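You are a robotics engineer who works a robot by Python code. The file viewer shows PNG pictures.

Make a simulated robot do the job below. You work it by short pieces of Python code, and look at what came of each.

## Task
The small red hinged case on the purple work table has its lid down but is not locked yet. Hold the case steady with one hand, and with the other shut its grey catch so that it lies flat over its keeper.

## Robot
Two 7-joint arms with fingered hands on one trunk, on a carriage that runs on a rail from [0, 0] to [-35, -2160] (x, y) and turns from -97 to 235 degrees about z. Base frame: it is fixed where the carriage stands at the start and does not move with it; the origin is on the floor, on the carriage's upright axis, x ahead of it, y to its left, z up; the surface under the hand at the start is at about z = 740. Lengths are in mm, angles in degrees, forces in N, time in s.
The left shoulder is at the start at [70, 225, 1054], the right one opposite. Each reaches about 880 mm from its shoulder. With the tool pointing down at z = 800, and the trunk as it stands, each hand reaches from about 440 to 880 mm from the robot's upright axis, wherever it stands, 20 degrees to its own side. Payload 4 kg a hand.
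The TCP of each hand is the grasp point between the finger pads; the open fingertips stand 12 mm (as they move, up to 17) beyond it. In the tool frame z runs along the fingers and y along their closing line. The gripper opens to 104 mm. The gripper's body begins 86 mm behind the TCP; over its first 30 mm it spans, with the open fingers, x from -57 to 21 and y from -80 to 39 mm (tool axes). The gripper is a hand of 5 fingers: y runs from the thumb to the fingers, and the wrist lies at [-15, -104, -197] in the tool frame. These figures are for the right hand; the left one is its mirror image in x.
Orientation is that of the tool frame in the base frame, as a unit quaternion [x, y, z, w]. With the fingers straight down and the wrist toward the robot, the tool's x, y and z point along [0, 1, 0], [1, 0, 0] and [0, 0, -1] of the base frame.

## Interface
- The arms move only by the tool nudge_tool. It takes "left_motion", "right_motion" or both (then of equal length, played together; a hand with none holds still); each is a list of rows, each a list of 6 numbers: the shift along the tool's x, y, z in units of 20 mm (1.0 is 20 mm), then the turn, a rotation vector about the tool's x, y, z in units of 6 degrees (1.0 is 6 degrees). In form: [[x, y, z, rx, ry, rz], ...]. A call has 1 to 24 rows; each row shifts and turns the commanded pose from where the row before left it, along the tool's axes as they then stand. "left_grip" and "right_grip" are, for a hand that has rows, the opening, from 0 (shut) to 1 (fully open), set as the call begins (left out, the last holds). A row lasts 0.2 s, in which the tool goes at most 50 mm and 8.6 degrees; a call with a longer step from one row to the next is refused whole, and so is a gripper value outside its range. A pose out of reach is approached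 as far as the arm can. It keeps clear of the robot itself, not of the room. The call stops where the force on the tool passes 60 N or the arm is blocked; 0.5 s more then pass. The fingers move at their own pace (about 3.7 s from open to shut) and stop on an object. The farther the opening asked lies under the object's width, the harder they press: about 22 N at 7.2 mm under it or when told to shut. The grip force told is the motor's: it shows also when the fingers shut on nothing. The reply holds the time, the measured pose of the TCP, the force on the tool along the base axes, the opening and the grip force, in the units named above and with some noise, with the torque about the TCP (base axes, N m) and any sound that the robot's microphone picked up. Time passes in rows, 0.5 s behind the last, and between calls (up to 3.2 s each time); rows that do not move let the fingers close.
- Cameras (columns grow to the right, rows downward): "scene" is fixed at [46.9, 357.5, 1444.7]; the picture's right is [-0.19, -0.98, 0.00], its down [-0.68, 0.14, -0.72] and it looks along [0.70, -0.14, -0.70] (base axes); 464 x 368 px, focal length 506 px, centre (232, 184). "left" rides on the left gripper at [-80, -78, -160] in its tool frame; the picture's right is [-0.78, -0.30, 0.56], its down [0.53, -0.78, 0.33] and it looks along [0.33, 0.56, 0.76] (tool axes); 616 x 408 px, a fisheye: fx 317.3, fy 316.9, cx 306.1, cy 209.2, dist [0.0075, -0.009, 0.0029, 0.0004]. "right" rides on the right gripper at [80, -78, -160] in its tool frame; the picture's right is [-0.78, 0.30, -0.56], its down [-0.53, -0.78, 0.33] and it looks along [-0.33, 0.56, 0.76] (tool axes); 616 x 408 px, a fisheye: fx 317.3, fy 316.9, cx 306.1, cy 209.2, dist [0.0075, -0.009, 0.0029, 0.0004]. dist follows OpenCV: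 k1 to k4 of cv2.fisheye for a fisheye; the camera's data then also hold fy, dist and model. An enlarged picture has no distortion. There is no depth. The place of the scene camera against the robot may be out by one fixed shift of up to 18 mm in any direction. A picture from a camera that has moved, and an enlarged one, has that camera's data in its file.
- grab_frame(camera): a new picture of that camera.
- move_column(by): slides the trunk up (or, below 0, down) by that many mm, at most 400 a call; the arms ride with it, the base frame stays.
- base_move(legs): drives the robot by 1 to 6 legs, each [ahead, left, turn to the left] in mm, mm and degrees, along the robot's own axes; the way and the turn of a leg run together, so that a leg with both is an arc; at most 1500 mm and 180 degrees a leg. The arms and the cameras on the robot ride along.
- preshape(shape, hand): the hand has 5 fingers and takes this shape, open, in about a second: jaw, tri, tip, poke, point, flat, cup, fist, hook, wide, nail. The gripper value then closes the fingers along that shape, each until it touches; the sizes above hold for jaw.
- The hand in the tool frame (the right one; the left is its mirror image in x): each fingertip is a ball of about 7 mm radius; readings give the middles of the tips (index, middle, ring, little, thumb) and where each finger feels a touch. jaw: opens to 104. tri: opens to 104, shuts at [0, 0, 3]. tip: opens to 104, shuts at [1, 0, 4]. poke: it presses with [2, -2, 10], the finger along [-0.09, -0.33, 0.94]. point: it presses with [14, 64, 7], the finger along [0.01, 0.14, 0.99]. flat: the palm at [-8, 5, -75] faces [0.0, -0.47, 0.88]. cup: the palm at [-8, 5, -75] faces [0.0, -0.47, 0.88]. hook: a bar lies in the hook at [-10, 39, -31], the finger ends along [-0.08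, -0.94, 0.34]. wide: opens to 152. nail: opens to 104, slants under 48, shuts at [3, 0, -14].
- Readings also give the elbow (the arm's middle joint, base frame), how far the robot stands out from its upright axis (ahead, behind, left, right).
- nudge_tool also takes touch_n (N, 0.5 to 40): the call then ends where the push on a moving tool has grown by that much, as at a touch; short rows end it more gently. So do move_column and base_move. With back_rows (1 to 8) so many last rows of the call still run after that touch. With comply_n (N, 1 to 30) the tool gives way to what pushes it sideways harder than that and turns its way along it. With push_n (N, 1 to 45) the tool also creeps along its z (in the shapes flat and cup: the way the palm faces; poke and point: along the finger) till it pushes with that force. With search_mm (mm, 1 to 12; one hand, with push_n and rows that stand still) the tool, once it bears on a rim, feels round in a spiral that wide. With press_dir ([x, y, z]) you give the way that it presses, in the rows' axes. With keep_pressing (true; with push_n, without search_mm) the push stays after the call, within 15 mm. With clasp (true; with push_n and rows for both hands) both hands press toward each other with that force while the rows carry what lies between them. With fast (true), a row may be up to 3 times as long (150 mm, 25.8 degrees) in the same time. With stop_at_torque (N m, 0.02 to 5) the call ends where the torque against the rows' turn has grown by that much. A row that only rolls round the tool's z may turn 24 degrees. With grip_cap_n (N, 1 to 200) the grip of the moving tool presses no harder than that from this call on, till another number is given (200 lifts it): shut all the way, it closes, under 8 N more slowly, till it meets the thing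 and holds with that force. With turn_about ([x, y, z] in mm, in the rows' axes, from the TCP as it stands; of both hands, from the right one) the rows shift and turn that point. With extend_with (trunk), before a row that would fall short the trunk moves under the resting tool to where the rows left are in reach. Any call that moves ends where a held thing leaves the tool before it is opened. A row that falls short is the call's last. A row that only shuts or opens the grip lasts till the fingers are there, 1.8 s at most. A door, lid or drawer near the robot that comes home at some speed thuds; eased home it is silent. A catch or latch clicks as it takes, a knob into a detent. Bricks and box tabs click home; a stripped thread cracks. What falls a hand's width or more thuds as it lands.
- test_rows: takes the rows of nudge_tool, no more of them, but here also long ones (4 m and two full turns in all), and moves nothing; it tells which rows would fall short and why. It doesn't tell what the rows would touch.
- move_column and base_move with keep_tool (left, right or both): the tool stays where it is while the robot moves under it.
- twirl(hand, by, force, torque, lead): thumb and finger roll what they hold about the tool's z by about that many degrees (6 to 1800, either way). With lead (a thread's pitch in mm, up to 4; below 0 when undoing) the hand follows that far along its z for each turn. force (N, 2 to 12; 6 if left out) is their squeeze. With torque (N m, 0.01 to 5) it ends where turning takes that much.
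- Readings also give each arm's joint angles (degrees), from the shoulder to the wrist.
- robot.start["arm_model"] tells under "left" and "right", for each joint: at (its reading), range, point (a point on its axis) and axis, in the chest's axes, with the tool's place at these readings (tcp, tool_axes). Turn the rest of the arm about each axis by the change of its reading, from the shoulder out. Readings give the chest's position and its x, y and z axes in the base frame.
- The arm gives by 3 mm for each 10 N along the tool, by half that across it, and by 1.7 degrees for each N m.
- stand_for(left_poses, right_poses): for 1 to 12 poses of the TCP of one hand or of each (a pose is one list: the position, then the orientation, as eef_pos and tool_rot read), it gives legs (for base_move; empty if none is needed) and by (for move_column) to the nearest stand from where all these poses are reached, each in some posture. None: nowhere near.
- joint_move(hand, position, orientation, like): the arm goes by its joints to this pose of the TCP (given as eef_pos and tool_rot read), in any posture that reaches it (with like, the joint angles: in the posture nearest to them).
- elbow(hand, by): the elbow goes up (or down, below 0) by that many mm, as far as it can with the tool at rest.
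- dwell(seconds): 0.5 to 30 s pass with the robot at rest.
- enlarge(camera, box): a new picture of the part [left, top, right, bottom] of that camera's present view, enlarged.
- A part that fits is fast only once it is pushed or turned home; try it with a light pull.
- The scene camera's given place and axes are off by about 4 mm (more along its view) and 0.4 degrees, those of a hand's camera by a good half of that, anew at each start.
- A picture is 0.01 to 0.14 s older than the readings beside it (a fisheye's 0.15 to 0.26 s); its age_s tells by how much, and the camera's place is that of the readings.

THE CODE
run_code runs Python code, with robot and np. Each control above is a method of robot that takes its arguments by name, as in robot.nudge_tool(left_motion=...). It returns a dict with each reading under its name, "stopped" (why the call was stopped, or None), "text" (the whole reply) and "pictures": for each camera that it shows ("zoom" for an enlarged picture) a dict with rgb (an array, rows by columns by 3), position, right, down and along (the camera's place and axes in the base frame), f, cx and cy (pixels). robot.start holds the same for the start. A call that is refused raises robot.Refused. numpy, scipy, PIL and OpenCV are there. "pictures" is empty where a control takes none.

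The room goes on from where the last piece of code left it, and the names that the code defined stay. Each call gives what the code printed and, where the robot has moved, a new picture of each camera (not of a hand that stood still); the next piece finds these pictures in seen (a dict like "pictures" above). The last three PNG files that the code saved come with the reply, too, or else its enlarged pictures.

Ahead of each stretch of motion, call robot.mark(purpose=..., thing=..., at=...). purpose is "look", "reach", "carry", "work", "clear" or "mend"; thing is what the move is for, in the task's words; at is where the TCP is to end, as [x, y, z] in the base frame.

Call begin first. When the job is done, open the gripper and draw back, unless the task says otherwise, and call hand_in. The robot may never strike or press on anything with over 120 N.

Request:
begin()

```text
The code runs in /workdir/runs/start0.
clock: 0.0
left_eef_pos: [426.8, 457.2, 1026.1]
left_tool_rot: [0.707, 0.707, 0.0, 0.0]
left_wrist_force: [-1.1, 0.1, 0.0]
left_moment: [-0.02, -0.01, 0.0]
left_gripper_width: 103.8
left_finger_force: 0.1
left_shape: jaw
left_fingertips: [[-6.0, 58.4, 2.5], [11.8, 60.1, 5.0], [28.1, 59.7, 0.9], [42.7, 57.3, -19.7], [0.4, -58.8, 1.8]]
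left_joint angles: [18.3, 78.8, 23.5, 114.5, 82.2, -98.3, 19.9]
left_elbow: [107.9, 558.3, 1006.4]
right_eef_pos: [644.8, 22.7, 1050.1]
right_tool_rot: [0.707, 0.707, 0.0, 0.0]
right_wrist_force: [0.1, 0.8, -0.4]
right_moment: [0.03, 0.0, 0.03]
right_gripper_width: 103.9
right_finger_force: 0.1
right_shape: jaw
right_fingertips: [[6.2, 58.2, 3.9], [-11.3, 58.6, 3.2], [-28.0, 59.6, -0.6], [-42.9, 57.4, -19.7], [-0.4, -59.4, 2.6]]
right_joint angles: [106.5, 9.6, -80.7, 71.6, -111.0, 88.9, -119.5]
right_elbow: [393.8, -261.4, 1152.8]
trunk travel left (down, up): [-549.0, 391.0]
robot x, y, heading: [1.9, 2.0, -0.0]
stands out: [721.0, 228.0, 629.0, 2382.0]
chest position: [1.0, -0.2, 1054.7]
chest axes: [[1.0, 0.0, 0.0], [0.0, 1.0, 0.0], [0.0, 0.0, 1.0]]
at 0 s; pictures: scene, right, left
```

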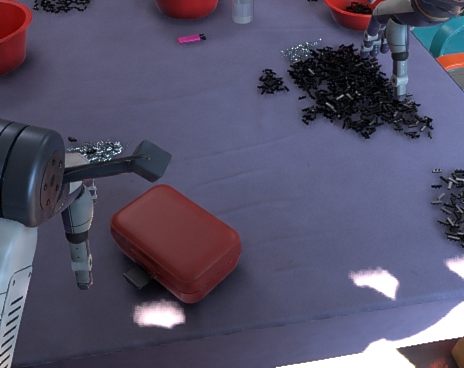

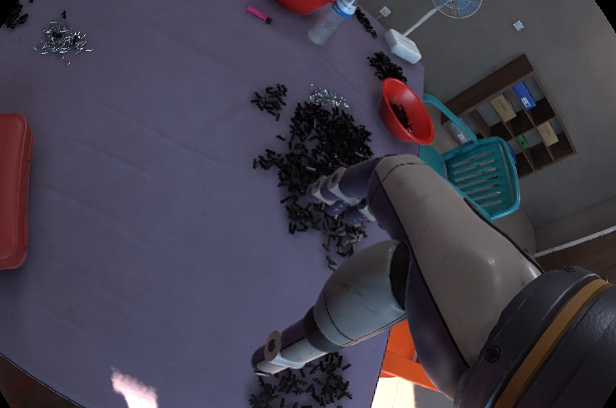

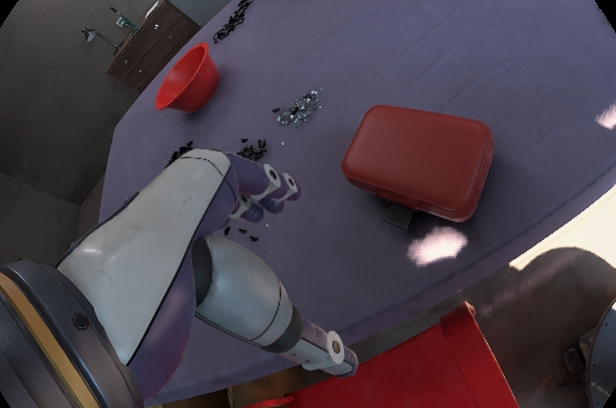

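```python
import numpy as np
from PIL import Image
print(robot.start.keys())
for k,v in robot.start['pictures'].items():
    print(k,{a:b for a,b in v.items() if a!='rgb'})
z1=robot.enlarge(camera='scene',box=[95,170,255,320])
z2=robot.enlarge(camera='left',box=[330,90,510,250])
z3=robot.enlarge(camera='left',box=[365,175,440,240])
for i,z in enumerate([z1,z2,z3]):
    p=z['pictures']['zoom']; print({a:b for a,b in p.items() if a!='rgb'},p['rgb'].shape)
    Image.fromarray(p['rgb']).save(f'z{i}.png')
print(robot.start['arm_model'])
```

```text
dict_keys(['stopped', 'text', 'clock', 'left_eef_pos', 'left_tool_rot', 'left_wrist_force', 'left_moment', 'left_gripper_width', 'left_finger_force', 'left_shape', 'left_fingertips', 'left_joint angles', 'left_elbow', 'right_eef_pos', 'right_tool_rot', 'right_wrist_force', 'right_moment', 'right_gripper_width', 'right_finger_force', 'right_shape', 'right_fingertips', 'right_joint angles', 'right_elbow', 'trunk travel left (down, up)', 'robot x, y, heading', 'stands out', 'chest position', 'chest axes', 'pictures', 'arm_model'])
scene {'position': array([  46.9,  357.5, 1444.7]), 'right': array([-0.1938, -0.981 ,  0.    ]), 'down': array([-0.6846,  0.1353, -0.7163]), 'along': array([ 0.7027, -0.1388, -0.6978]), 'f': 505.5, 'cx': 232.0, 'cy': 184.0, 'age_s': 0.057}
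right {'position': array([ 565.5,  102.3, 1210. ]), 'right': array([ 0.297 , -0.7753,  0.5574]), 'down': array([-0.7768, -0.5357, -0.3311]), 'along': array([ 0.5554, -0.3347, -0.7613]), 'f': 317.3, 'cx': 306.1, 'cy': 209.2, 'fy': 316.9, 'dist': array([ 0.0075, -0.009 ,  0.0029,  0.0004]), 'model': 'fisheye', 'age_s': 0.166}
left {'position': array([ 350.5,  376.3, 1185.9]), 'right': array([-0.296 , -0.7748, -0.5586]), 'down': array([-0.7771,  0.5354, -0.331 ]), 'along': array([ 0.5555,  0.3361, -0.7606]), 'f': 317.3, 'cx': 306.1, 'cy': 209.2, 'fy': 316.9, 'dist': array([ 0.0075, -0.009 ,  0.0029,  0.0004]), 'model': 'fisheye', 'age_s': 0.197}
{'position': array([  46.9,  357.5, 1444.7]), 'right': array([-0.1938, -0.981 ,  0.    ]), 'down': array([-0.6846,  0.1353, -0.7163]), 'along': array([ 0.7027, -0.1388, -0.6978]), 'f': 1240.2, 'cx': 371.8, 'cy': 34.3, 'age_s': 0.057} (368, 464, 3)
{'position': array([ 350.5,  376.3, 1185.9]), 'right': array([-0.296 , -0.7748, -0.5586]), 'down': array([-0.7771,  0.5354, -0.331 ]), 'along': array([ 0.5555,  0.3361, -0.7606]), 'f': 859.1, 'cx': -65.4, 'cy': 442.5, 'age_s': 0.197} (616, 616, 3)
{'position': array([ 350.5,  376.3, 1185.9]), 'right': array([-0.296 , -0.7748, -0.5586]), 'down': array([-0.7771,  0.5354, -0.331 ]), 'along': array([ 0.5555,  0.3361, -0.7606]), 'f': 2297.9, 'cx': -425.2, 'cy': 321.2, 'age_s': 0.197} (616, 616, 3)
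{'left': {'at': [18.3, 78.84, 23.49, 114.45, 82.15, -98.33, 19.86], 'range': [[-66.0, 170.0], [-23.0, 147.0], [-147.0, 147.0], [2.0, 144.0], [-164.0, 164.0], [-115.0, 115.0], [-172.0, 172.0]], 'point': [[70.0, 155.0, 0.0], [70.0, 225.0, 0.0], [76.2, 325.1, -18.7], [105.6, 560.1, -49.3], [180.0, 544.2, 22.1], [322.7, 471.1, 169.2], [355.8, 471.1, 125.3]], 'axis': [[0.0, -1.0, 0.0], [0.9494, 0.0, 0.314], [-0.0608, -0.9811, 0.1837], [0.661, -0.1775, -0.7291], [-0.6557, 0.336, -0.6761], [-0.2713, -0.9406, -0.2043], [-0.6021, 0.0003, 0.7984]], 'slides': [False, False, False, False, False, False, False], 'tcp': [427.2, 456.0, -28.0], 'tool_axes': [[0.0001, 1.0, -0.0003], [1.0, -0.0001, 0.0004], [0.0004, -0.0003, -1.0]]}, 'right': {'at': [106.46, 9.64, -80.65, 71.59, -110.98, 88.87, -119.51], 'range': [[-66.0, 170.0], [-23.0, 147.0], [-147.0, 147.0], [2.0, 144.0], [-164.0, 164.0], [-115.0, 115.0], [-172.0, 172.0]], 'point': [[70.0, -155.0, 0.0], [70.0, -225.0, 0.0], [166.4, -242.1, 28.5], [393.7, -262.5, 99.0], [452.4, -182.7, 131.8], [540.6, 6.6, 192.8], [573.7, 6.6, 148.9]], 'axis': [[0.0, -1.0, 0.0], [0.2833, 0.0, -0.959], [0.9455, -0.1675, 0.2793], [-0.3057, -0.1601, 0.9386], [0.4053, 0.8701, 0.2804], [-0.6951, 0.4926, -0.5237], [0.6017, -0.0002, -0.7987]], 'slides': [False, False, False, False, False, False, False], 'tcp': [645.0, 21.6, -4.5], 'tool_axes': [[0.0002, 1.0, -0.0001], [1.0, -0.0002, -0.0002], [-0.0002, -0.0001, -1.0]]}}
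at 0 s; pictures: z0.png, z1.png, z2.png
```

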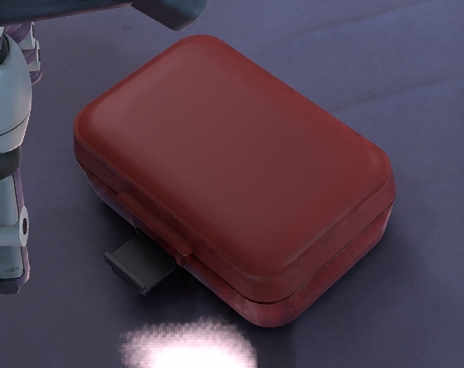

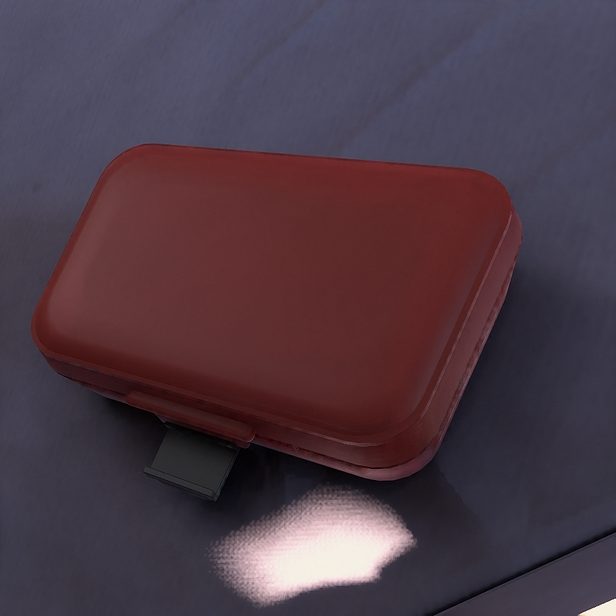

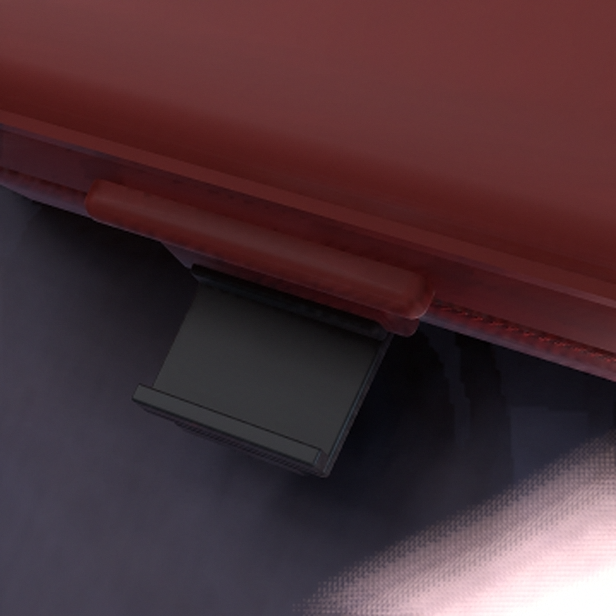

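```python
Z={}
def zoom(name,cam,box,gamma=0.6,scale=1):
    p=robot.enlarge(camera=cam,box=box)['pictures']['zoom']; Z[name]=p
    im=(255*(p['rgb']/255.)**gamma).astype(np.uint8)
    I=Image.fromarray(im)
    if scale!=1: I=I.resize((int(I.width*scale),int(I.height*scale)),Image.BICUBIC)
    I.save(name+'.png'); print(name,p['rgb'].shape,p['f'],p['cx'],p['cy'])
    return p
zoom('s1','scene',[112,245,175,295],scale=2)
zoom('l1','left',[370,180,432,236],scale=1.5)
zoom('r1','right',[0,100,120,280])
Z['s0']=z1['pictures']['zoom'];Z['l0']=z2['pictures']['zoom']
```

```text
s1 (368, 464, 3) 3720.7 883.4 -449.0
l1 (616, 616, 3) 2297.9 -409.3 317.1
r1 (616, 616, 3) 689.4 1068.1 379.6
at 0 s; pictures: s1.png, l1.png, r1.png
```

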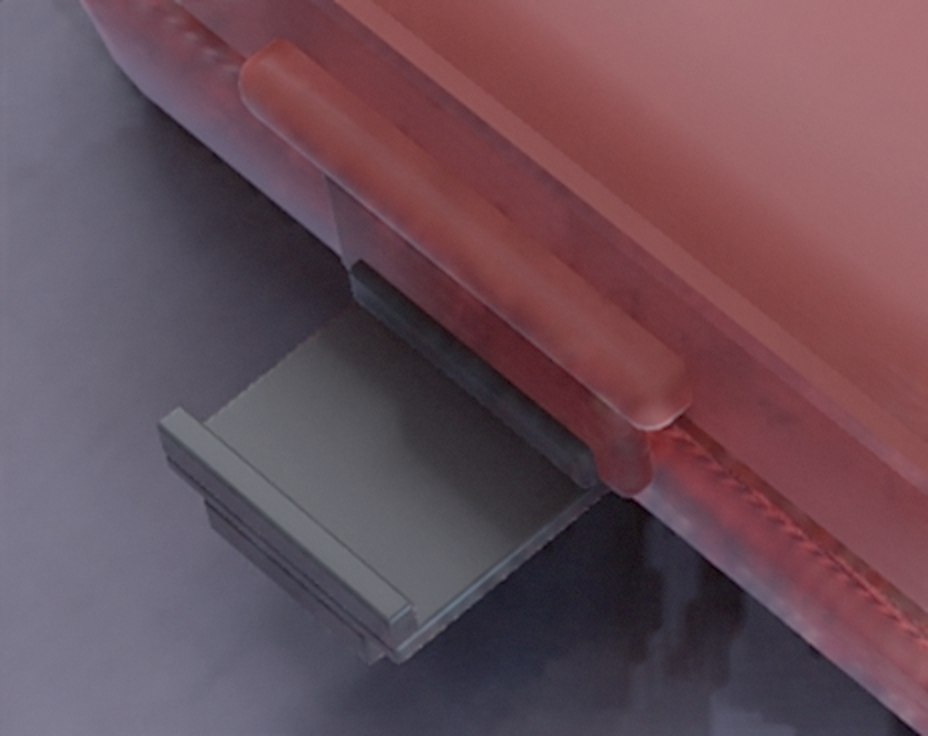

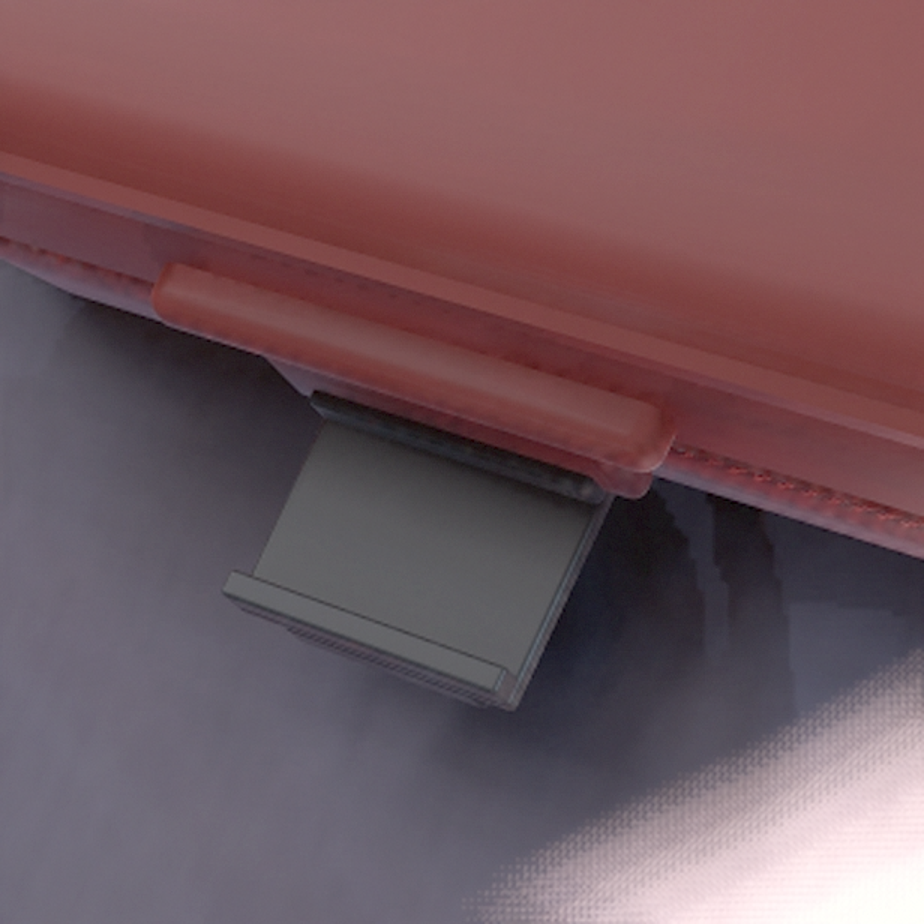

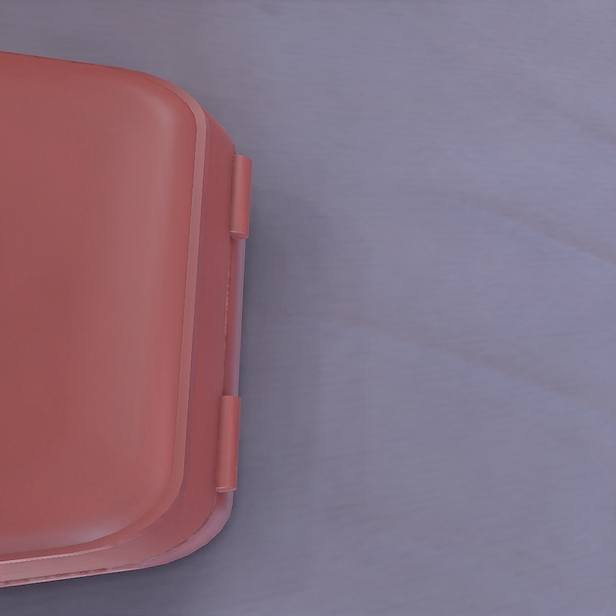

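```python
import cv2
def ray(p,u,v,s=1):
    u=(u+0.5)/s-0.5 if s!=1 else u; v=(v+0.5)/s-0.5 if s!=1 else v
    if p.get('model')=='fisheye':
        K=np.array([[p['f'],0,p['cx']],[0,p['fy'],p['cy']],[0,0,1]])
        x,y=cv2.fisheye.undistortPoints(np.array([[[u,v]]],float),K,np.array(p['dist']))[0,0]
    else:
        x=(u-p['cx'])/p['f']; y=(v-p['cy'])/p['f']
    d=p['along']+x*p['right']+y*p['down']
    return np.array(p['position'],float),d/np.linalg.norm(d)
def tri(*rs):
    A=np.zeros((3,3));b=np.zeros(3)
    for o,d in rs:
        M=np.eye(3)-np.outer(d,d);A+=M;b+=M@o
    X=np.linalg.solve(A,b)
    return X,[round(float(np.linalg.norm(np.cross(X-o,d))),1) for o,d in rs]
def atz(r,z):
    o,d=r; return o+d*(z-o[2])/d[2]
def proj(p,X,s=1):
    X=np.atleast_2d(X)-p['position']
    c=np.stack([X@p['right'],X@p['down'],X@p['along']],1)
    if p.get('model')=='fisheye':
        K=np.array([[p['f'],0,p['cx']],[0,p['fy'],p['cy']],[0,0,1]])
        uv=cv2.fisheye.distortPoints((c[:,:2]/c[:,2:])[None],K,np.array(p['dist']))[0]
    else: uv=c[:,:2]/c[:,2:]*p['f']+[p['cx'],p['cy']]
    return (uv+0.5)*s-0.5
np.set_printoptions(precision=1,suppress=True)
pairs={'ol':((158,424),(222,591)),'il':((180,407),(233,571)),'ir':((411,603),(503,668)),'or':((389,622),(495,692)),'br':((398,661),(514,711)),'hl':((357,262),(316,391)),'kr':((650,430),(648,472)),'kl':((280,40),(175,264)),'blk':((632,497),(636,499))}
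for k,(a,b) in pairs.items():
    print(k,*tri(ray(Z['s1'],*a,2),ray(Z['l1'],*b,1.5)))
zoom('s2','scene',[55,125,135,175],scale=2)
zoom('l2','left',[260,80,335,155],scale=1.5)
zoom('r2','right',[25,0,105,75],scale=1.5)
```

```text
ol [552.5 443.3 779.8] [7.6, 7.6]
il [554.3 440.8 779.7] [7.5, 7.5]
ir [528.9 418.6 770.9] [7.4, 7.4]
or [526.1 420.9 772. ] [7.3, 7.3]
br [525.4 420.8 765.6] [7.3, 7.3]
hl [574.9 421.3 772.4] [7.3, 7.3]
kr [538.1 390.9 780.6] [7.2, 7.2]
kl [584.8 425.  801.6] [7.2, 7.2]
blk [545.6 394.8 759.1] [7.5, 7.5]
s2 (368, 464, 3) 2932.1 1026.6 381.2
l2 (616, 616, 3) 2297.9 375.1 1006.0
r2 (616, 616, 3) 775.0 1229.1 970.7
at 0 s; pictures: s2.png, l2.png, r2.png
```

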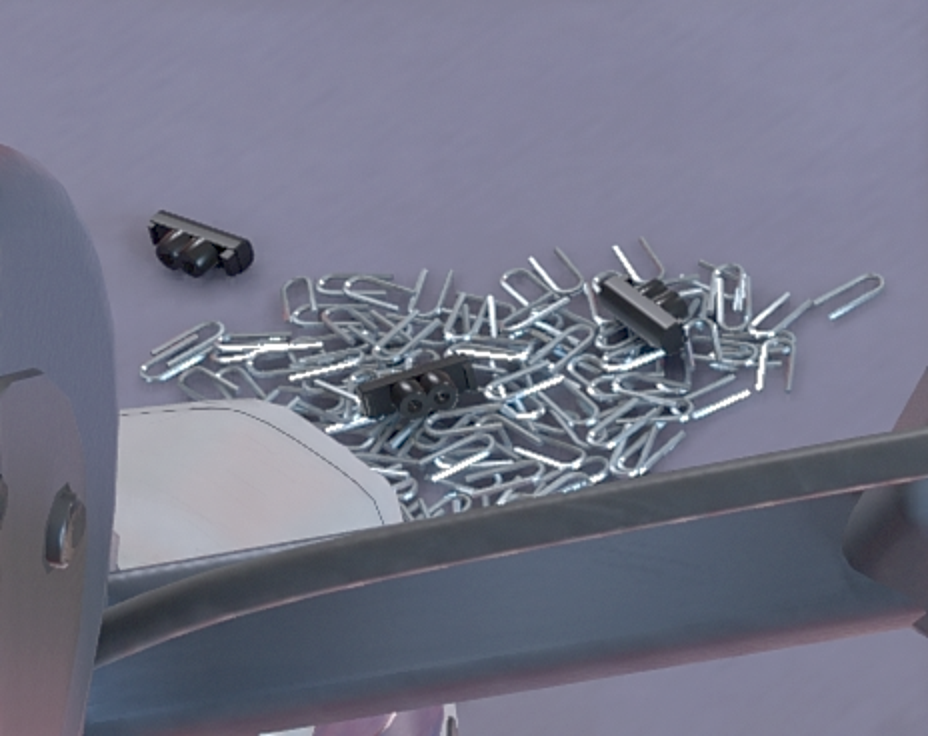

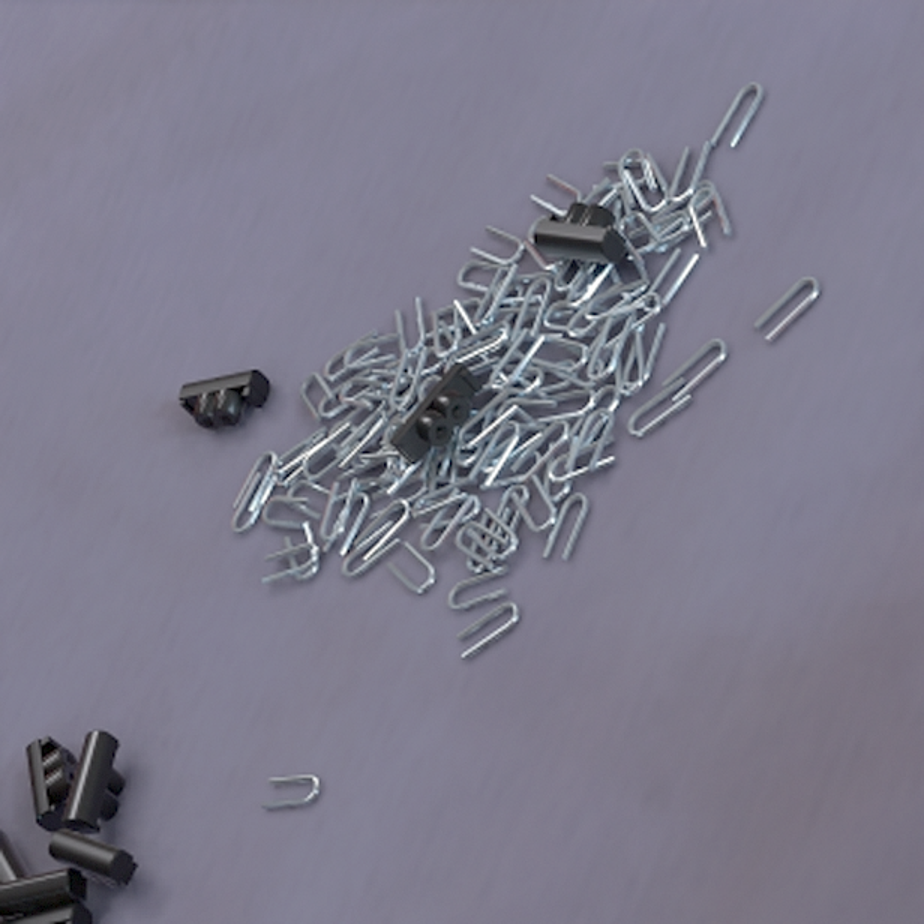

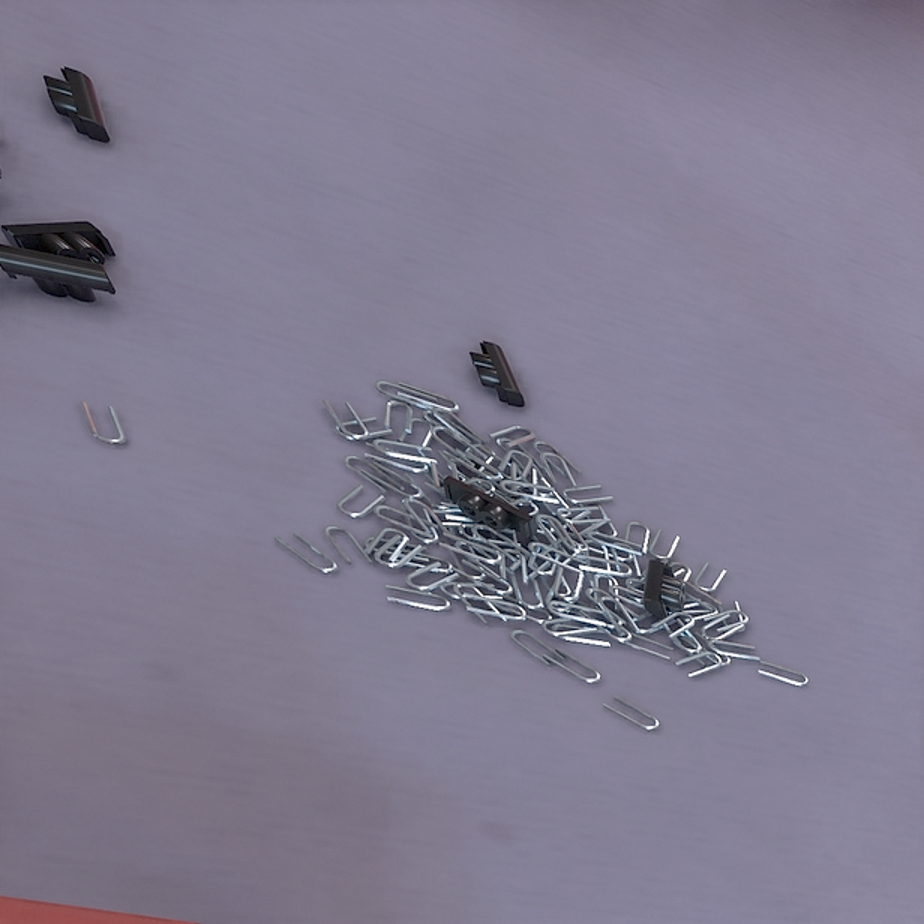

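```python
T3={'a':((883,279),(757,85),(807,682)),'b':((831,317),(733,146),(759,673)),'c':(None,(319,788),(121,444)),'d':(None,(815,281),(658,726)),'e':((142,375),(238,528),(377,385))}
for k,(s,l,r) in T3.items():
    X,e=tri(ray(Z['l2'],*l,1.5),ray(Z['r2'],*r,1.5)); print(k,X,e)
    if s:
        o,d=ray(Z['s2'],*s,2); w=X-o; print('   scene off',w-d*(w@d))
zoom('s3','scene',[100,175,250,310],scale=2)
zoom('l3','left',[335,90,505,240],scale=1.5)
zoom('r3','right',[0,105,60,275],scale=1.5)
```

```text
a [929.5 423.9 743.6] [0.9, 0.9]
   scene off [ 2.1 15.7  3.8]
b [919.8 433.7 743.7] [1.0, 1.0]
   scene off [ 1.9 15.4  3.7]
c [851.8 565.1 742.2] [1.3, 1.3]
d [874.6 433.2 743. ] [0.9, 0.9]
e [926.1 559.6 745.4] [1.3, 1.3]
   scene off [ 0.7 15.7  5.1]
s3 (368, 464, 3) 1378.1 387.4 24.5
l3 (616, 616, 3) 912.5 -83.7 466.4
r3 (616, 616, 3) 733.8 1229.2 383.1
at 0 s; pictures: s3.png, l3.png, r3.png
```

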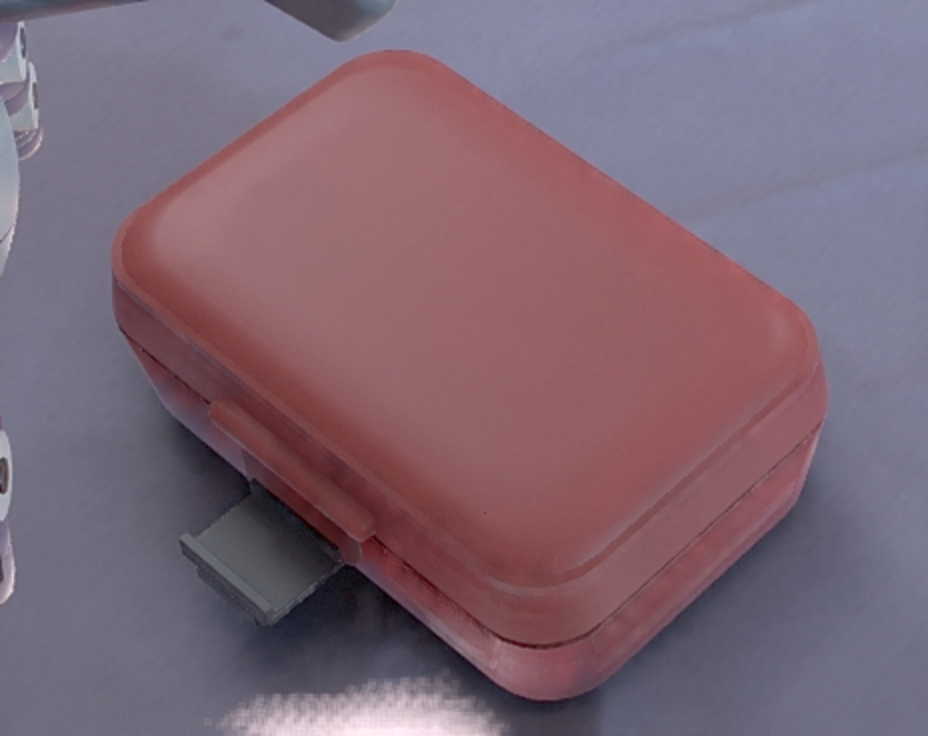

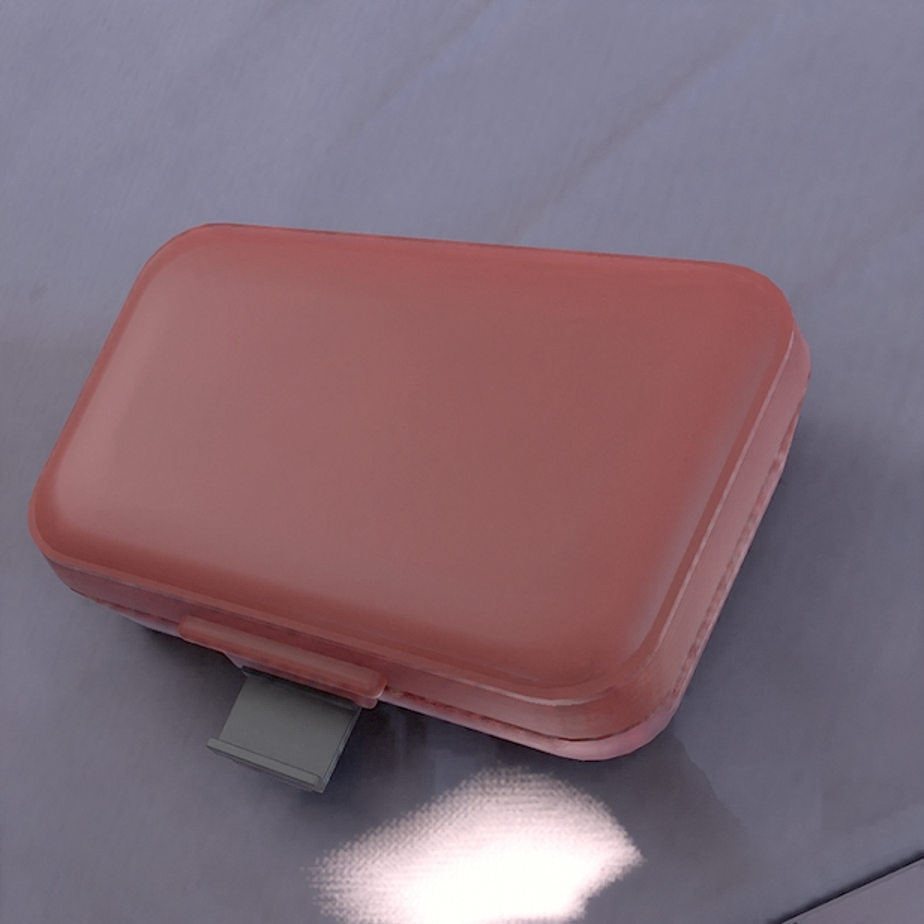

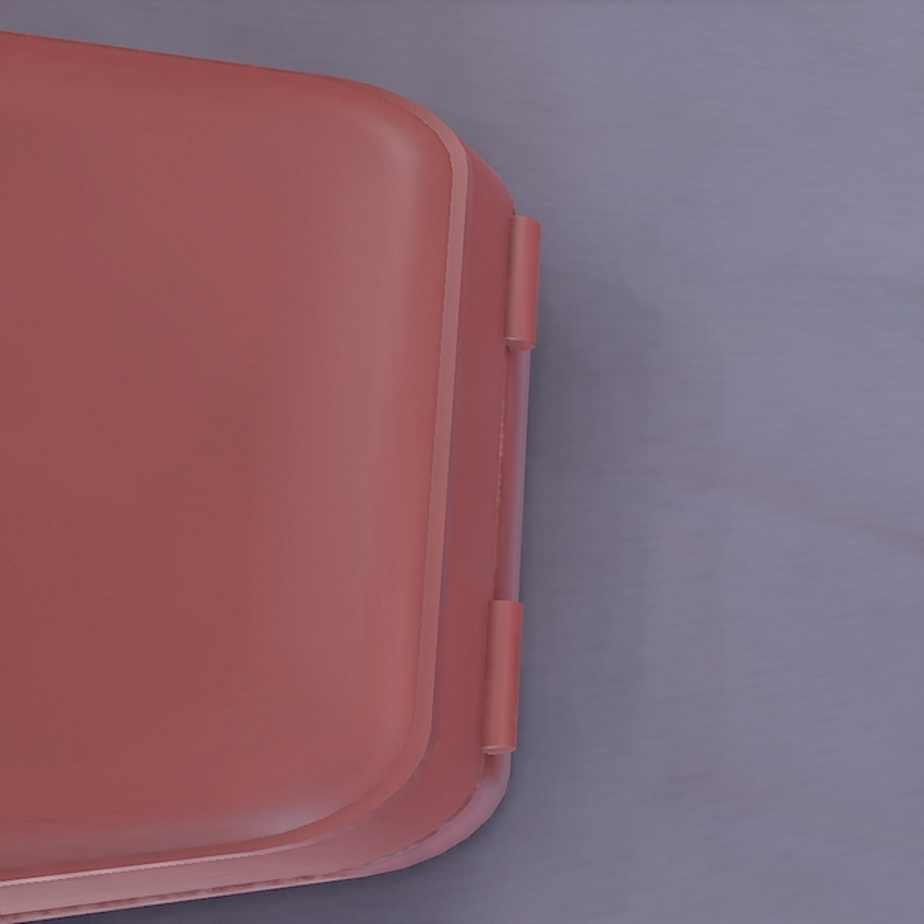

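```python
from scipy.optimize import least_squares
rim={'s3':(2,[(112,262),(122,288),(470,570),(530,590),(575,580),(700,476),(810,380),(821,350),(800,307),(600,170),(440,62),(395,50),(350,60),(230,140),(130,217)]),
'l3':(1.5,[(29,520),(45,553),(80,571),(300,636),(550,702),(600,700),(645,668),(720,510),(794,335),(785,290),(730,263),(500,245),(220,223),(160,245),(100,370),(40,490)]),
'r3':(1.5,[(0,31),(320,76),(400,95),(455,135),(467,170),(452,450),(432,720),(420,765),(370,820),(300,850),(0,884)])}
seam={'s3':(2,[(120,330),(180,381),(420,580),(490,635),(535,647),(590,633),(700,537),(815,432)]),
'l3':(1.5,[(100,602),(440,708),(560,741),(610,737),(660,710),(720,590),(780,445)]),
'r3':(1.5,[(513,205),(505,400),(497,560),(470,800),(380,858),(200,891),(50,907)])}
def sd(P,c,th,a,b,r):
    d=P[:2]-c; u=d@[np.cos(th),np.sin(th)]; v=d@[-np.sin(th),np.cos(th)]
    q=np.array([abs(u)-a+r,abs(v)-b+r]); return np.linalg.norm(np.maximum(q,0))+min(q.max(),0)-r
def rr(n,u,v,s,off):
    o,d=ray(Z[n],u,v,s); return o+off[n[0]],d
def res(x):
    c=x[:2];th,a,b,r,h1,h0,g=x[2:9]; off={'s':x[9:12],'l':x[12:15],'r':x[15:18]}
    R=[]
    for n,(s,ps) in rim.items():
        for p in ps: R.append(sd(atz(rr(n,*p,s,off),h1),c,th,a,b,r))
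    for n,(s,ps) in seam.items():
        for p in ps: R.append(sd(atz(rr(n,*p,s,off),h0),c,th,a+g,b+g,r+g))
    def tr(*rs):
        X,_=tri(*rs)
        for o,d in rs: R.extend(np.cross(X-o,d)*2)
    for k,(s,l,r_) in T3.items():
        rs=[rr('l2',*l,1.5,off),rr('r2',*r_,1.5,off)]+([rr('s2',*s,2,off)] if s else []); tr(*rs)
    for k,(a_,b_) in pairs.items(): tr(rr('s1',*a_,2,off),rr('l1',*b_,1.5,off))
    R.extend(off['s']/25);R.extend(off['l']/4);R.extend(off['r']/4)
    return np.array(R)
x0=np.r_[610,370,np.radians(38),90,60,20,810,790,0,2,15,4,0,0,0,0,0,0]
f=least_squares(res,x0,loss='soft_l1');x=f.x;print(x,np.degrees(x[2]),np.std(f.fun));print(f.fun[:65])
off={'s':x[9:12],'l':x[12:15],'r':x[15:18]}
C=np.r_[x[:2],0];th=x[2];U=np.array([np.cos(th),np.sin(th),0]);N=np.array([-np.sin(th),np.cos(th),0]);W=np.array([0,0,1.])
def loc(P): return np.array([(P-C)@U,(P-C)@N,P[2]])
def glob(u,n,z): return C+u*U+n*N+z*W
for k,(a,b) in pairs.items():
    X,e=tri(rr('s1',*a,2,off),rr('l1',*b,1.5,off));print(k,X,loc(X),e)
```

```text
[602.8 356.3   0.7 101.3  66.3  23.1 813.  787.4   1.8  -3.1  11.3   9.4
   0.4  -2.7  -0.3  -0.3   2.2   0. ] 37.293016494062826 0.5418143135263488
[-0.7  0.6  2.   0.4 -0.4 -0.1  0.5 -0.4 -1.2 -0.6 -0.5 -0.2  0.5  1.7
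 -0.3  0.  -1.4 -0.4 -0.1 -1.3  0.1  0.   0.3 -0.1  0.4  0.6  0.5  0.5
  2.1 -1.7 -1.   0.3  0.3 -0.  -0.8 -1.   0.1  0.1 -0.2  0.8  1.  -0.
  0.5 -0.3  1.1  0.9  0.2 -0.5 -0.3 -0.1 -0.4  0.3 -0.4 -0.5  0.3  0.5
 -0.4  0.  -0.1  0.2  0.6 -0.4  0.  -0.7  0.9]
ol [560.8 449.7 769.5] [ 23.2  99.7 769.5] [0.1, 0.1]
il [562.2 447.1 770.1] [ 22.7  96.8 770.1] [0.1, 0.1]
ir [531.2 423.4 769.9] [-16.3  96.7 769.9] [0.0, 0.0]
or [528.7 425.8 770.5] [-16.9 100.1 770.5] [0.1, 0.1]
br [527.9 425.7 764.3] [-17.6 100.6 764.3] [0.1, 0.1]
hl [579.  426.3 769.4] [ 23.4  70.1 769.4] [0.2, 0.2]
kr [535.4 395.  788.4] [-30.2  71.6 788.4] [0.0, 0.0]
kl [593.  430.8 793.3] [ 37.3  65.2 793.3] [0.3, 0.3]
blk [543.6 399.  765.5] [-21.2  69.7 765.5] [0.2, 0.2]
at 0 s; pictures: none, as the robot has not moved
```

```python
from scipy.spatial.transform import Rotation as Ro, Slerp
pn=np.array([0,-0.47,0.88]);pn/=np.linalg.norm(pn);pf=np.array([0,pn[2],-pn[1]])
def flatR(az,pitch,roll=0):
    a,p=np.radians([az,pitch]);h=np.array([np.cos(a),np.sin(a),0])
    f=np.cos(p)*h-np.sin(p)*W; n=-np.sin(p)*h-np.cos(p)*W
    n=Ro.from_rotvec(f*np.radians(roll)).apply(n)
    y=pf[1]*f+pn[1]*n; z=pf[2]*f+pn[2]*n
    return Ro.from_matrix(np.stack([np.cross(y,z),y,z],1))
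def pose(Rm,pt_tool,X): return np.array(X)-Rm.apply(pt_tool),Rm
def pl(P): return list(map(float,np.r_[P[0],P[1].as_quat()]))
def rows(P0,Ps):
    out=[];p,R=P0
    for q,S in Ps:
        out.append(list(map(float,np.r_[R.inv().apply(q-p)/20,np.degrees((R.inv()*S).as_rotvec())/6])));p,R=q,S
    return out
def cur(r,h): return np.array(r[h+'_eef_pos'],float),Ro.from_quat(r[h+'_tool_rot'])
st=robot.start
for az in (40,50,60):
    PR=pose(flatR(az,3),[-8,5,-75],glob(-30,0,818))
    print(az,PR[0],PR[0]+PR[1].apply([-15,-104,-197]),robot.stand_for(right_poses=[pl(PR)])['text'])
    print(robot.test_rows(right_motion=rows(cur(st,'right'),[PR]))['text'])
for az in (-52.7,-35):
    PL=[pose(flatR(az,25),[10,106,-19],glob(0,115,752)),pose(flatR(az,25),[10,106,-19],glob(0,92,752)),pose(flatR(az,12),[10,106,-19],glob(0,80,790))]
    print(az,PL[0][0],robot.stand_for(left_poses=[pl(p) for p in PL])['text'])
    print(robot.test_rows(left_motion=rows(cur(st,'left'),PL))['text'])
```

```text
40 [594.7 361.8 748. ] [468.2 236.1 882.2] legs: [[0.0, 0.0, 30.0]]
by: 0.0
right hand would fall short: row 1 (row 1: the arm would meet the robot's body; short by 42.0 mm and 4.0 degrees; no clear posture reaches the last pose from here; with extend_with the robot looks for a place from which the rows are in reach)
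right fingertips at the last pose, as now bent (base frame): [[632.0, 400.0, 770.0], [644.0, 388.0, 769.0], [654.0, 374.0, 773.0], [656.0, 356.0, 789.0], [555.0, 327.0, 721.0]]
50 [590.3 364.2 748. ] [487.6 218.4 882.2] legs: [[0.0, 0.0, 30.0]]
by: 0.0
right hand would fall short: row 1 (row 1: the arm would meet the robot's body; short by 25.0 mm and 3.0 degrees; the last pose is in reach with the trunk moved by -100.0 mm; with extend_with the robot looks for a place from which the rows are in reach)
right fingertips at the last pose, as now bent (base frame): [[621.0, 408.0, 770.0], [634.0, 398.0, 769.0], [646.0, 386.0, 773.0], [652.0, 369.0, 789.0], [557.0, 323.0, 721.0]]
60 [585.6 365.8 748. ] [509.7 204.4 882.2] legs: [[0.0, 0.0, 30.0]]
by: 0.0
right hand would fall short: row 1 (row 1: the arm would meet the robot's body; short by 18.0 mm and 2.0 degrees; the last pose is in reach with the trunk moved by -150.0 mm; with extend_with the robot looks for a place from which the rows are in reach)
right fingertips at the last pose, as now bent (base frame): [[608.0, 414.0, 770.0], [623.0, 407.0, 769.0], [637.0, 397.0, 773.0], [645.0, 381.0, 789.0], [560.0, 319.0, 721.0]]
-52.7 [461.6 525.2 727.3] legs: []
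by: -100.0
every row is in reach
left fingertips at the last pose, as now bent (base frame): [[518.0, 441.0, 756.0], [532.0, 450.0, 755.0], [546.0, 461.0, 759.0], [553.0, 476.0, 777.0], [454.0, 534.0, 724.0]]
-35 [441.5 499.8 727.3] legs: []
by: 0.0
every row is in reach
left fingertips at the last pose, as now bent (base frame): [[513.0, 429.0, 756.0], [524.0, 442.0, 755.0], [533.0, 456.0, 759.0], [535.0, 473.0, 777.0], [424.0, 498.0, 724.0]]
at 0 s; pictures: scene
```

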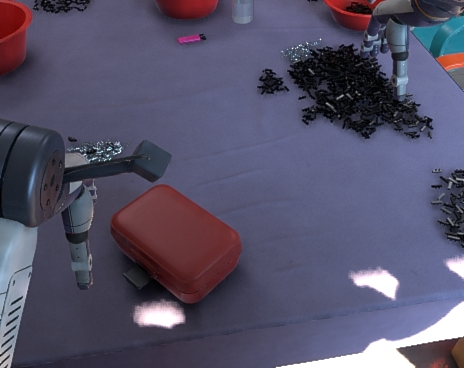

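```python
def rotP(P,a):
    Rz=Ro.from_euler('z',-a,degrees=True); return Rz.apply(P[0]),Rz*P[1]
for a in (15,20,25,30):
    PR=[pose(flatR(48,10),[-8,5,-75],glob(-25,0,880)),pose(flatR(48,3),[-8,5,-75],glob(-15,5,812))]
    PL=[pose(flatR(-50,25),[10,106,-19],glob(0,150,800)),pose(flatR(-50,25),[10,106,-19],glob(0,115,752)),pose(flatR(-50,25),[10,106,-19],glob(0,92,752)),pose(flatR(-50,12),[10,106,-19],glob(0,75,790))]
    PR=[rotP(p,a) for p in PR];PL=[rotP(p,a) for p in PL]
    print(a,robot.stand_for(left_poses=[pl(p) for p in PL],right_poses=[pl(p) for p in PR])['text'])
    print(robot.test_rows(right_motion=rows(cur(st,'right'),PR))['text'].split('\n')[0])
    print(robot.test_rows(left_motion=rows(cur(st,'left'),PL))['text'].split('\n')[0])
```

```text
15 legs: []
by: -100.0
every row is in reach
every row is in reach
20 legs: []
by: -100.0
every row is in reach
every row is in reach
25 legs: []
by: -100.0
every row is in reach
every row is in reach
30 legs: [[0.0, 0.0, -15.0]]
by: -100.0
every row is in reach
every row is in reach
at 0 s; pictures: scene
```

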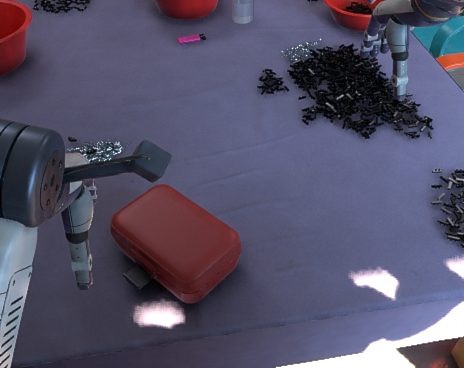

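```python
robot.mark(purpose='reach',thing='red hinged case',at=[598,242,1050])
r=robot.base_move(legs=[[0,0,20]]);print(r['stopped'])
r=robot.preshape(shape='flat',hand='right')
r=robot.preshape(shape='flat',hand='left');print(r['text'])
```

```text
None
clock: 3.4
left_eef_pos: [243.7, 575.0, 1026.3]
left_tool_rot: [0.572, 0.82, 0.001, -0.001]
left_wrist_force: [0.2, -0.3, 0.5]
left_moment: [0.0, 0.02, -0.04]
left_gripper_width: 0.0
left_finger_force: 0.0
left_shape: flat
left_fingertips: [[-12.4, 92.8, -20.2], [11.4, 100.9, -15.5], [32.3, 91.1, -17.4], [53.6, 74.4, -32.9], [-46.7, 53.7, -45.8]]
left_joint angles: [18.3, 78.9, 23.5, 114.4, 82.2, -98.3, 19.9]
left_elbow: [-92.8, 563.0, 1002.2]
right_eef_pos: [598.5, 243.4, 1049.1]
right_tool_rot: [0.572, 0.82, 0.0, 0.0]
right_wrist_force: [-0.2, 0.2, 0.3]
right_moment: [-0.01, -0.03, 0.01]
right_gripper_width: 0.0
right_finger_force: 0.1
right_shape: flat
right_fingertips: [[11.2, 92.3, -20.1], [-9.7, 106.2, -19.4], [-32.7, 98.1, -24.5], [-53.8, 73.1, -32.3], [43.0, 55.9, -46.8]]
right_joint angles: [106.5, 9.6, -80.7, 71.6, -111.0, 88.9, -119.5]
right_elbow: [460.9, -109.5, 1152.4]
trunk travel left (down, up): [-549.0, 391.0]
robot x, y, heading: [-1.3, -2.8, 20.2]
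stands out: [761.0, 976.0, 629.0, 2266.0]
chest position: [0.3, -0.4, 1055.0]
chest axes: [[0.9384, 0.3456, 0.0], [-0.3456, 0.9384, 0.0], [0.0, 0.0, 1.0]]
at 3 s; pictures: scene, right, left
```

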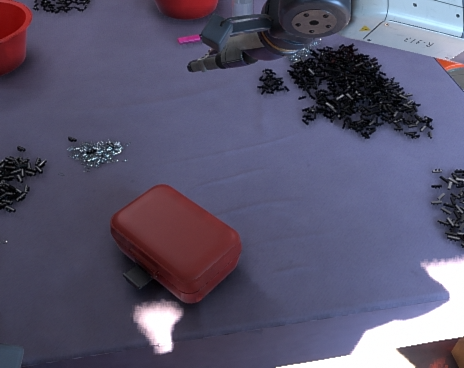

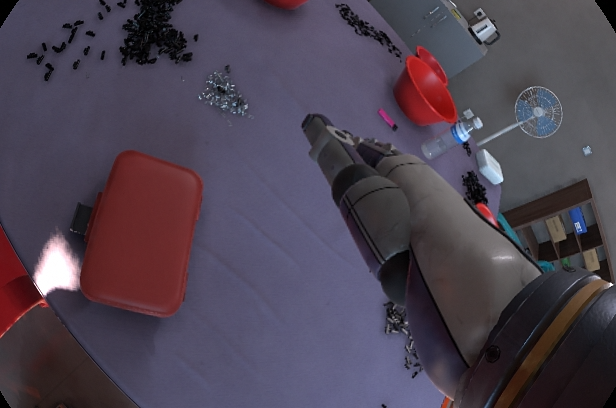

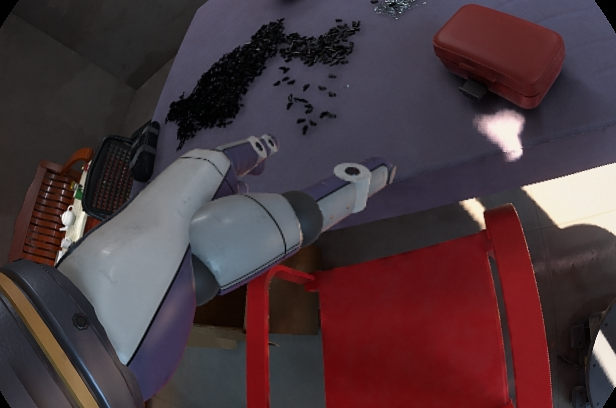

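```python
seen1=dict(seen)
zoom('l4','left',[448,58,504,108],scale=1.5)
zoom('r4','right',[62,185,120,250],scale=1.5)
zoom('l5','left',[425,0,575,120],scale=1.5)
g=robot.grab_frame(camera='scene');print(g['text'])
```

```text
l4 (616, 616, 3) 2092.2 -1040.6 1312.7
r4 (616, 616, 3) 1989.6 1935.0 241.6
l5 (616, 616, 3) 589.8 -238.6 730.2
taken
at 3 s; pictures: l4.png, r4.png, l5.png
```

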